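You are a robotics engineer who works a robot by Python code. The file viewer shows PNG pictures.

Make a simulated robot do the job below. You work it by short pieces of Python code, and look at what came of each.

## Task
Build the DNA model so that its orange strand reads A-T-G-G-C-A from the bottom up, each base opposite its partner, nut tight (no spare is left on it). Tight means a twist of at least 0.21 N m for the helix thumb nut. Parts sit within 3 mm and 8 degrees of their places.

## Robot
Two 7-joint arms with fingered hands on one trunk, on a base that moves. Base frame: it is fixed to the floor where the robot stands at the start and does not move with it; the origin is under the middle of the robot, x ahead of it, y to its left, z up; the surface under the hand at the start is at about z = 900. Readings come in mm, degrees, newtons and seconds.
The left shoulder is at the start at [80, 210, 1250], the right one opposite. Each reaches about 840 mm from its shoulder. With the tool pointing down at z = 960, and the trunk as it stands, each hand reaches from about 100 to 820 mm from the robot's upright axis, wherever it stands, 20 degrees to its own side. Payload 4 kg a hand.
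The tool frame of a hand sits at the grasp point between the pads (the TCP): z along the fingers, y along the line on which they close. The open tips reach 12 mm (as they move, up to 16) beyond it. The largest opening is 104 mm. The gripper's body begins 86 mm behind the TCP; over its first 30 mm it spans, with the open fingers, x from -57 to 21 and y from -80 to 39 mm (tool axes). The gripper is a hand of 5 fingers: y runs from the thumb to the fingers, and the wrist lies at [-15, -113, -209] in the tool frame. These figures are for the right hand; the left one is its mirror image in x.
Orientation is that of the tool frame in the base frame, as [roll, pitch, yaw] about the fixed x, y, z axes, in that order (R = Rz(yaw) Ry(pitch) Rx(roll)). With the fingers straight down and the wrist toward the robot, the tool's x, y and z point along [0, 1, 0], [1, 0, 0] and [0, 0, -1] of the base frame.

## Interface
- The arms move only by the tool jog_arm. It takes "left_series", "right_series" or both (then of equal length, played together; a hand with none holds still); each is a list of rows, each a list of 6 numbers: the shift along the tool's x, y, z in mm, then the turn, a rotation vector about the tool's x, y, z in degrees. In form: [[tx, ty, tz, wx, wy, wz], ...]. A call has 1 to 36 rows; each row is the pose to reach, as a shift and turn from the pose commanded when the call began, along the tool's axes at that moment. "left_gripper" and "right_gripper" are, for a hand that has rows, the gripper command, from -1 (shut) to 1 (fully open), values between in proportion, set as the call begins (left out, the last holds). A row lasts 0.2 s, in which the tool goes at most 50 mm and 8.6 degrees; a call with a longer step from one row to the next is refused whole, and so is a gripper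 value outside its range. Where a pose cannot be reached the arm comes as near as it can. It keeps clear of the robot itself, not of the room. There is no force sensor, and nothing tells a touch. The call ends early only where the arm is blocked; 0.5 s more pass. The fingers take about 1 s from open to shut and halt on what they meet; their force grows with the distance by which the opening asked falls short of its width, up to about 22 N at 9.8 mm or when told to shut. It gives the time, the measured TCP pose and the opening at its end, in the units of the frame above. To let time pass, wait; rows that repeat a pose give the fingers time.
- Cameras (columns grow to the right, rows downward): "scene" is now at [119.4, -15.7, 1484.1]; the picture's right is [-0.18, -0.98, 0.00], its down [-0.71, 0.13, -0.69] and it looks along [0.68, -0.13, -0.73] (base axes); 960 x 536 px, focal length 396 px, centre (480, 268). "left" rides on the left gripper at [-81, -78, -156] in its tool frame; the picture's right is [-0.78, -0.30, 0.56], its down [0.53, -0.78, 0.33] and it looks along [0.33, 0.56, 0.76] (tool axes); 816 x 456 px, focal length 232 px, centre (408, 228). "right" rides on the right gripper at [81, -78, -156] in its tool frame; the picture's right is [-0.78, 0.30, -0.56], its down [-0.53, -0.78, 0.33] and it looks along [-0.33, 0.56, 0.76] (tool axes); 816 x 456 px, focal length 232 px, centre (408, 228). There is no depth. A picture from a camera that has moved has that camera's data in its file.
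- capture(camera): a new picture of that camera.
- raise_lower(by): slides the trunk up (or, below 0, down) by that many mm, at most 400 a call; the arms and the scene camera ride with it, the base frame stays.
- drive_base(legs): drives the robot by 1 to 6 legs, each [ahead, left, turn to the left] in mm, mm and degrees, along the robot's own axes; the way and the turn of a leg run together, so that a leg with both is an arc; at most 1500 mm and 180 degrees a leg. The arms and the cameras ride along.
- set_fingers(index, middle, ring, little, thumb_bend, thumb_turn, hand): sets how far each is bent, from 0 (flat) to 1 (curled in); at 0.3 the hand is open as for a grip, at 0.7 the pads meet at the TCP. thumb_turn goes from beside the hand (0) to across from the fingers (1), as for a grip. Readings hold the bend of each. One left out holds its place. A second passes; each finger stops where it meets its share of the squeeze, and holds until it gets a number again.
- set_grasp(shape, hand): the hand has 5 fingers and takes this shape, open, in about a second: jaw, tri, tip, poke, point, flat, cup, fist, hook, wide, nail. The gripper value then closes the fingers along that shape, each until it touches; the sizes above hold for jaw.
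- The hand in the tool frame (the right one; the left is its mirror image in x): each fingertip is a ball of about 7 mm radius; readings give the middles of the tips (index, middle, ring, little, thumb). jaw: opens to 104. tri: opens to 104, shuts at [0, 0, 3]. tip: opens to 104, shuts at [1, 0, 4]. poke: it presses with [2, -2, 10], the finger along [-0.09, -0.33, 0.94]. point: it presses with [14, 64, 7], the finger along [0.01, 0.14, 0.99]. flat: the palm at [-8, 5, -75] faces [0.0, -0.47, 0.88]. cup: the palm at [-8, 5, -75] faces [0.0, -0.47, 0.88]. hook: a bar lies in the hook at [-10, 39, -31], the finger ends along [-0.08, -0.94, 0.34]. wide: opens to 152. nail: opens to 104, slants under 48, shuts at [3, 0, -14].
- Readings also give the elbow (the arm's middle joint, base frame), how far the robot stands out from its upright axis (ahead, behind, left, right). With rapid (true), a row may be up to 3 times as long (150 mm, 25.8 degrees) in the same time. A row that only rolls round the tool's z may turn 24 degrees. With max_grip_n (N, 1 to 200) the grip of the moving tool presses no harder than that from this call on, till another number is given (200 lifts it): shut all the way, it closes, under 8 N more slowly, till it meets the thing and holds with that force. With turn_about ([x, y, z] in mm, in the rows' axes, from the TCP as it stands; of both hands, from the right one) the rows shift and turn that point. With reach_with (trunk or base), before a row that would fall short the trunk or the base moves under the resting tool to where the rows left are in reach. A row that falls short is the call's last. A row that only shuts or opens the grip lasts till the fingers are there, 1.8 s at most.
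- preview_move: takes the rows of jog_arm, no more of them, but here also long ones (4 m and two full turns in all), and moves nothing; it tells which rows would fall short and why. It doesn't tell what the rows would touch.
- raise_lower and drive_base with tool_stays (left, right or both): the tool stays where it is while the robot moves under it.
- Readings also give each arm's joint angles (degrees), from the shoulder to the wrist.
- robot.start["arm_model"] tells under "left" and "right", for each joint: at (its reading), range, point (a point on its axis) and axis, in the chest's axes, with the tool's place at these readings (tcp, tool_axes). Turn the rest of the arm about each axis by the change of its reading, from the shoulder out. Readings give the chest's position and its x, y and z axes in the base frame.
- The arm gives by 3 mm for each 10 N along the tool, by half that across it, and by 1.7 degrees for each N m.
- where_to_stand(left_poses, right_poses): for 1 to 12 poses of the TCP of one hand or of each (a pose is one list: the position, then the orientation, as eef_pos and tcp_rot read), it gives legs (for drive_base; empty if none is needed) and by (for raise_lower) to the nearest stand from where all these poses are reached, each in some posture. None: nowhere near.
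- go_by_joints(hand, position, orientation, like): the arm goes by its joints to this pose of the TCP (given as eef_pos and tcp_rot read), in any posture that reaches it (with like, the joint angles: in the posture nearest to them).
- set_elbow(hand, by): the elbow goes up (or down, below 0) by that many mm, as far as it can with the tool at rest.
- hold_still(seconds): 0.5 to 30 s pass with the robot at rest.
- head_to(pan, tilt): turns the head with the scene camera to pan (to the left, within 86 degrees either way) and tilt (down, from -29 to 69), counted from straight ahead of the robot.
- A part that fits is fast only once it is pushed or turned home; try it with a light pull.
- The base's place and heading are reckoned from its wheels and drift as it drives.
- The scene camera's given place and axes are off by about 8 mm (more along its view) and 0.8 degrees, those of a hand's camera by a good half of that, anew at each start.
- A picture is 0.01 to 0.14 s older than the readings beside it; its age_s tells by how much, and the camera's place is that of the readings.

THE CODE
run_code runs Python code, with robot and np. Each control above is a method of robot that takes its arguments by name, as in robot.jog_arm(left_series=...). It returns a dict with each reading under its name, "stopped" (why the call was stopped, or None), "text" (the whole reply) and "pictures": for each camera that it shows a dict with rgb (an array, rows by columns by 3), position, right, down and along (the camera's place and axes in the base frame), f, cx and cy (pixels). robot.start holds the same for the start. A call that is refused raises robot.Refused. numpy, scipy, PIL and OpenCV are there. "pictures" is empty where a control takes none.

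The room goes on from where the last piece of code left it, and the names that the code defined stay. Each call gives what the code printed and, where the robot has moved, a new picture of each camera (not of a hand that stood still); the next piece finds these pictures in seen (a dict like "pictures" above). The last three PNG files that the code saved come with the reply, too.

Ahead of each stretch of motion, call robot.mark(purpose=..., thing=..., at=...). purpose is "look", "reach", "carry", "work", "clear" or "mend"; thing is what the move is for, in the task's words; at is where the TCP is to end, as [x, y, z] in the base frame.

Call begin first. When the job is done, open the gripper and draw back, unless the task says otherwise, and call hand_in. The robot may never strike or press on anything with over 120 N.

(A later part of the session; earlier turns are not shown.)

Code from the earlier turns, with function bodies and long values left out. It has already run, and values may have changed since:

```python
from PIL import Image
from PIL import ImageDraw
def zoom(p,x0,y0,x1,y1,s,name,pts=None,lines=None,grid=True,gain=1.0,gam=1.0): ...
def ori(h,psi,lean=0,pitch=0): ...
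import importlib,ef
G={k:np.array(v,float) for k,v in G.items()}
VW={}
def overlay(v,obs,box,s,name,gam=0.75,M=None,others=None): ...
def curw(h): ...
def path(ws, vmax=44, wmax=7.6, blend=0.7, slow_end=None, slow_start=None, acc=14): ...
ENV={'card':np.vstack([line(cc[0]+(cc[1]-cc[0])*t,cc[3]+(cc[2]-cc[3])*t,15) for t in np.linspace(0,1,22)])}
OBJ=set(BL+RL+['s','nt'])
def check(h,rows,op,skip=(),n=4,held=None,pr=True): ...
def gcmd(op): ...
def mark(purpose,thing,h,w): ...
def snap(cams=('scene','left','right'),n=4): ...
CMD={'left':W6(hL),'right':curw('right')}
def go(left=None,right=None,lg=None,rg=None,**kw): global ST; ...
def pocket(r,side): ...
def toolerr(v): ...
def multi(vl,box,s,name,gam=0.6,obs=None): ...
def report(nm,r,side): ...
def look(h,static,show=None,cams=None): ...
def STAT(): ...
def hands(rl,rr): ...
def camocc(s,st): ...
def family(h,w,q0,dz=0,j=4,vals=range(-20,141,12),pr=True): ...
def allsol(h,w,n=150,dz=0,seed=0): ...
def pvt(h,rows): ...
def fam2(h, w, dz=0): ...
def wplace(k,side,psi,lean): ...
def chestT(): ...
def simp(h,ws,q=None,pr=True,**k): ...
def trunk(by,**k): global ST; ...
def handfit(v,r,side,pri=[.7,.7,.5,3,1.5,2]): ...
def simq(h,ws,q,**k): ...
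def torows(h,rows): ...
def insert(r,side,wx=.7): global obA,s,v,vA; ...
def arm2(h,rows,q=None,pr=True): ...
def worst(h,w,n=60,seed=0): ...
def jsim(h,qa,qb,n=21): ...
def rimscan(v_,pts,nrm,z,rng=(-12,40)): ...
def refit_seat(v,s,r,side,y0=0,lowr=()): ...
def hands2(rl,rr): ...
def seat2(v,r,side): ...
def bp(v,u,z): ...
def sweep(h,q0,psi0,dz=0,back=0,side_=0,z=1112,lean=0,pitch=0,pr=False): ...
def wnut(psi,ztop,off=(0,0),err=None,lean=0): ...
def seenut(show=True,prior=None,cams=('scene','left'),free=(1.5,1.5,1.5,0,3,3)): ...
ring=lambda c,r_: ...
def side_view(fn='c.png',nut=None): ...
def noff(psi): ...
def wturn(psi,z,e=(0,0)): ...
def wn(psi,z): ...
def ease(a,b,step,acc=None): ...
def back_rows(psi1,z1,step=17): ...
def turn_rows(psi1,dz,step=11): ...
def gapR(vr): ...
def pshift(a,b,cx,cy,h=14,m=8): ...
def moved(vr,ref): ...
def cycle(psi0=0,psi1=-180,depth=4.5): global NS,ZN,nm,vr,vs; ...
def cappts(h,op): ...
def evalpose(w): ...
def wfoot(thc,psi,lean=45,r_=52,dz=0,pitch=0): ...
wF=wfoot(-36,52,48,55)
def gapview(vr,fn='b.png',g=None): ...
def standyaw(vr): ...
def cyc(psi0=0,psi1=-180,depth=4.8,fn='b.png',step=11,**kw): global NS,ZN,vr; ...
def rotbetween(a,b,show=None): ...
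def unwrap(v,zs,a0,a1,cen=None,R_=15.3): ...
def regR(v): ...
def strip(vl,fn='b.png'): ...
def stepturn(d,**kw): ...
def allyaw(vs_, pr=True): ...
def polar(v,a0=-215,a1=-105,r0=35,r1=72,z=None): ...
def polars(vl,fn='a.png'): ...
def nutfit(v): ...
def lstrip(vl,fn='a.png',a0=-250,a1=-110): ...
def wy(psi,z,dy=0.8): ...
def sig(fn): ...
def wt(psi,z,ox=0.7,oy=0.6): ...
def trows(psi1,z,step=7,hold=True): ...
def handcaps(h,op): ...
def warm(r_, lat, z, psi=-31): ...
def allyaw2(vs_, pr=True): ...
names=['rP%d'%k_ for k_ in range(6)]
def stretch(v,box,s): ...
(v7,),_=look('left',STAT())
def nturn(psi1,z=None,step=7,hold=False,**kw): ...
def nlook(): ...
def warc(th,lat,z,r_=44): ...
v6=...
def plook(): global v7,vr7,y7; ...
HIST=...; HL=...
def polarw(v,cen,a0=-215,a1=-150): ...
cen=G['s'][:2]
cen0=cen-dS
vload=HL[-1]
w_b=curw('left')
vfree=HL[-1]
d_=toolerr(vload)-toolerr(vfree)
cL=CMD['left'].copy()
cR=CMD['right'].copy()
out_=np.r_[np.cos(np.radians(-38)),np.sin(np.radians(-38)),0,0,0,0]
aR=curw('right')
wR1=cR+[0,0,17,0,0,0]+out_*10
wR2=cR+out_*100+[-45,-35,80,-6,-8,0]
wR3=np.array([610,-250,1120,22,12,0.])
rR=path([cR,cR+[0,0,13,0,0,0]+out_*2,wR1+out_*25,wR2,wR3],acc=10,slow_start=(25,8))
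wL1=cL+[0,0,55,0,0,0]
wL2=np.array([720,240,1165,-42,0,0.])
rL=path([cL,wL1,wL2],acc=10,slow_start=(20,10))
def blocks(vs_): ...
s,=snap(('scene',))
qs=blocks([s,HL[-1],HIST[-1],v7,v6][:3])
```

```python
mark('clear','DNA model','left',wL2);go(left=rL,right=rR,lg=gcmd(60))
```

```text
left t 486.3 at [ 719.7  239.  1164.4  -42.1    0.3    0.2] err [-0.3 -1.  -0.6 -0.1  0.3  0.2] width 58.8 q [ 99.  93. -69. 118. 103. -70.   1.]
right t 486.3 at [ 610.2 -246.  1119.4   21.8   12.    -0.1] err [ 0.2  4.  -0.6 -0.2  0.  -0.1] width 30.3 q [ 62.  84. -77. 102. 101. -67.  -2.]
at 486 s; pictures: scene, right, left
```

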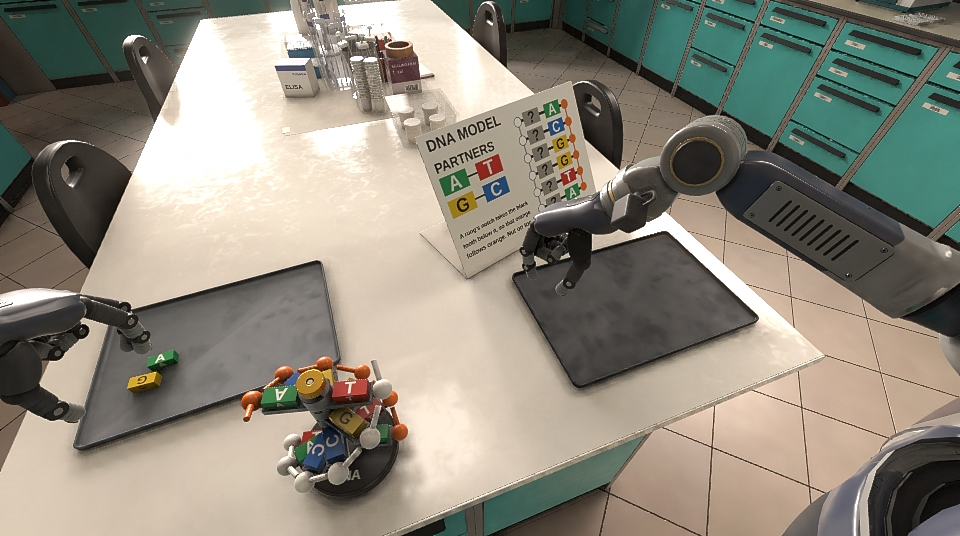

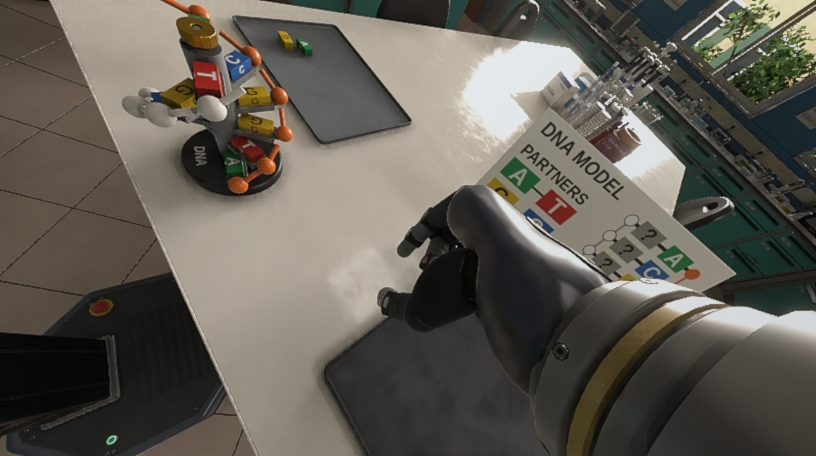

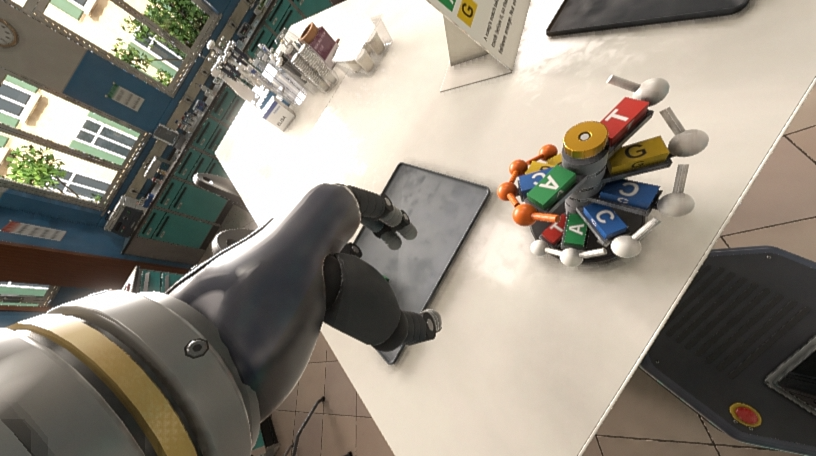

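```python
vs,_=look('left',STAT(),cams=('scene','left','right'));s,vl,vr=vs;camocc(s,s['st'])
qs=blocks([s,vl,vr]);print('nut',nutfit(vl)-np.r_[G['s'][:2],0])
overlay(vr,names+['s'],(110,0,310,200),6,'a.png',gam=.6,others=list(OBJ));zoom(vl,485,65,720,275,5,'b.png',gam=.7)
V={v['id']:v for v in (VW.values() if isinstance(VW,dict) else VW)}
sc=[k for k in V if k[0]=='S' and k[1:].isdigit()];print(sc[:3],sc[-3:])
im=np.vstack([polarw(x,c_,-230,-170) for x,c_ in((V['R176'],cen0),(vr,cen),(s,cen))]);im=Image.fromarray((255*(np.clip(im,0,255)/255)**.6).astype(np.uint8)).resize((im.shape[1]*5,im.shape[0]*3));d=ImageDraw.Draw(im)
for a in range(-225,-170,5):d.text(((a+230)*20,0),str(a),fill=(0,255,255));d.line([((a+230)*20,10),((a+230)*20,im.size[1])],fill=(0,140,140))
im.save('c.png')
```

```text
['S339', 'L339', 'R339']
L339 [ 1.63  0.68 -0.02 -0.08  0.01  0.1 ] tool-cmd [ 0.84 -0.86 -0.33 -0.05  0.43  0.18]
R339 [ 2.01 -0.32 -1.46  0.01 -0.06 -0.03] tool-cmd [ 1.46  4.5  -2.24 -0.18 -0.03 -0.04]
rung yaws [-2.  -6.  -4.3 -4.1 -3.6 -1.8] heights [-0.4 -0.3 -0.5 -0.4 -0.3 -0.5]
[15, 1, 31] q0o bottom off pocket (out, ccw, up) [ 0.23 -0.51  1.92] yaw 0.78 roll,pitch -0.82 0.77
[14, 21] q0w bottom off pocket (out, ccw, up) [ 1.14  0.02 -2.08] yaw -3.44 roll,pitch -0.41 0.01
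[12, 39] q1o bottom off pocket (out, ccw, up) [-0.15  0.13  0.19] yaw 2.01 roll,pitch 0.21 0.49
[20, 34] q1w bottom off pocket (out, ccw, up) [-0.07  0.15  0.67] yaw -0.47 roll,pitch 0.04 -0.07
[6, 9, 35] q2o bottom off pocket (out, ccw, up) [-0.12 -0.37  1.41] yaw -0.17 roll,pitch 0.75 -0.84
[27, 35] q2w bottom off pocket (out, ccw, up) [0.1  0.46 1.02] yaw -0.42 roll,pitch 0.15 -1.0
[17, 14, 28] q3o bottom off pocket (out, ccw, up) [0.24 0.25 0.51] yaw 0.2 roll,pitch 0.44 -0.92
[31, 30, 8] q3w bottom off pocket (out, ccw, up) [0.23 0.07 0.76] yaw 0.42 roll,pitch 0.97 0.13
[15, 22, 26] q4o bottom off pocket (out, ccw, up) [-0.04 -0.28  1.1 ] yaw -1.06 roll,pitch 1.71 0.6
[36, 31, 29] q4w bottom off pocket (out, ccw, up) [-0.15  0.32  0.62] yaw 0.5 roll,pitch -0.35 -0.61
[39, 42, 24] q5o bottom off pocket (out, ccw, up) [ 0.55 -0.66  0.99] yaw 0.18 roll,pitch -0.17 0.22
[40, 32, 42] q5w bottom off pocket (out, ccw, up) [-0.42 -0.12  0.97] yaw 0.08 roll,pitch 1.57 0.12
nut [   0.31    0.09 1108.6 ]
['S0', 'S1', 'S2'] ['S337', 'S338', 'S339']
at 486 s; pictures: a.png, b.png, c.png
```

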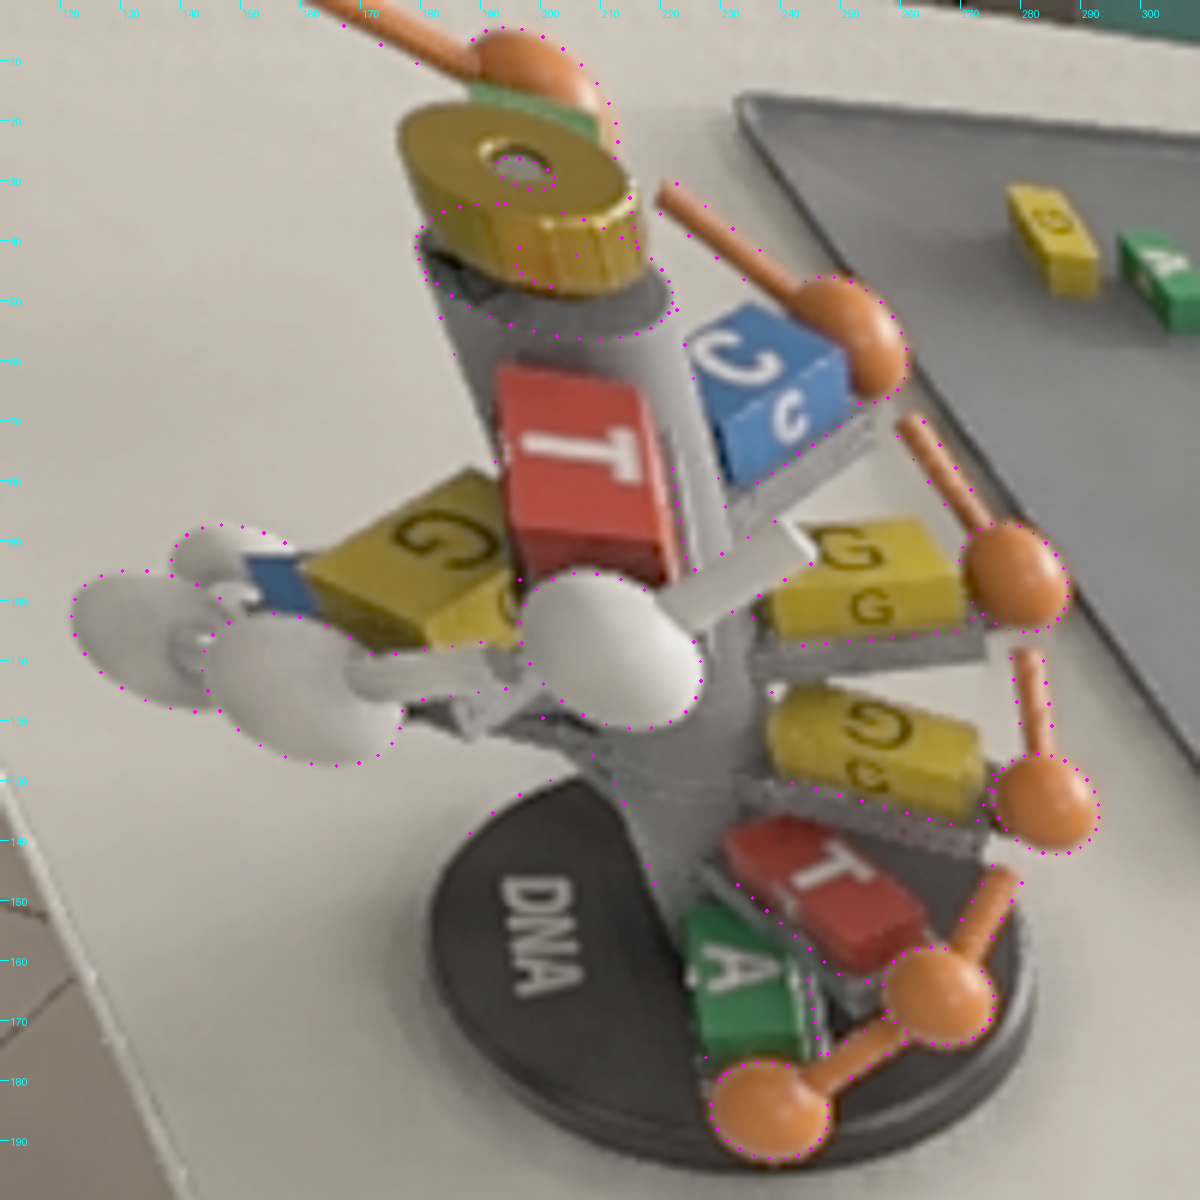

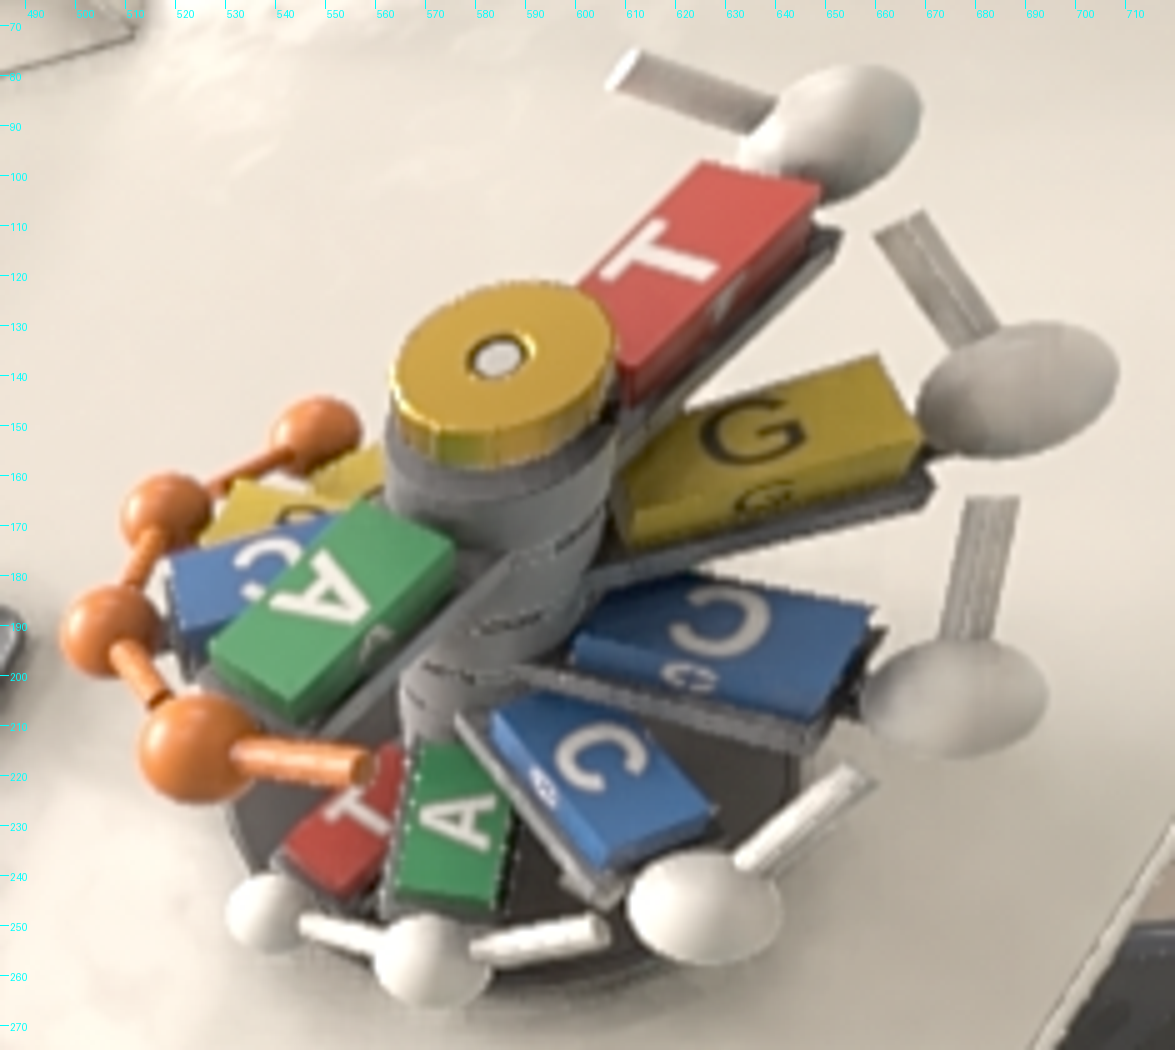

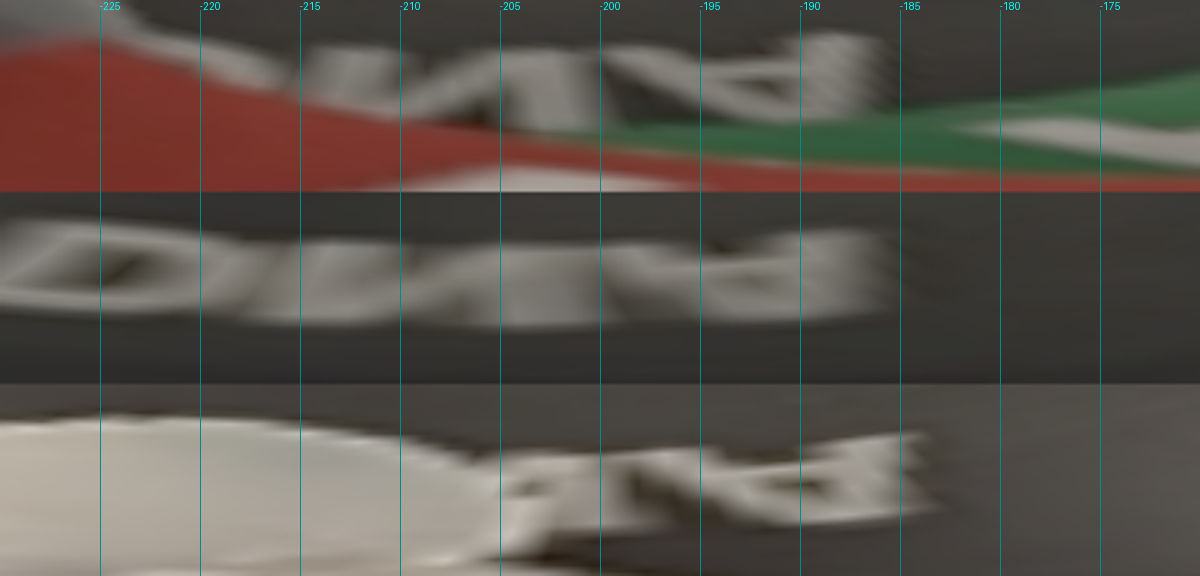

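Request:
hand_in()

```text
Handed in.
```

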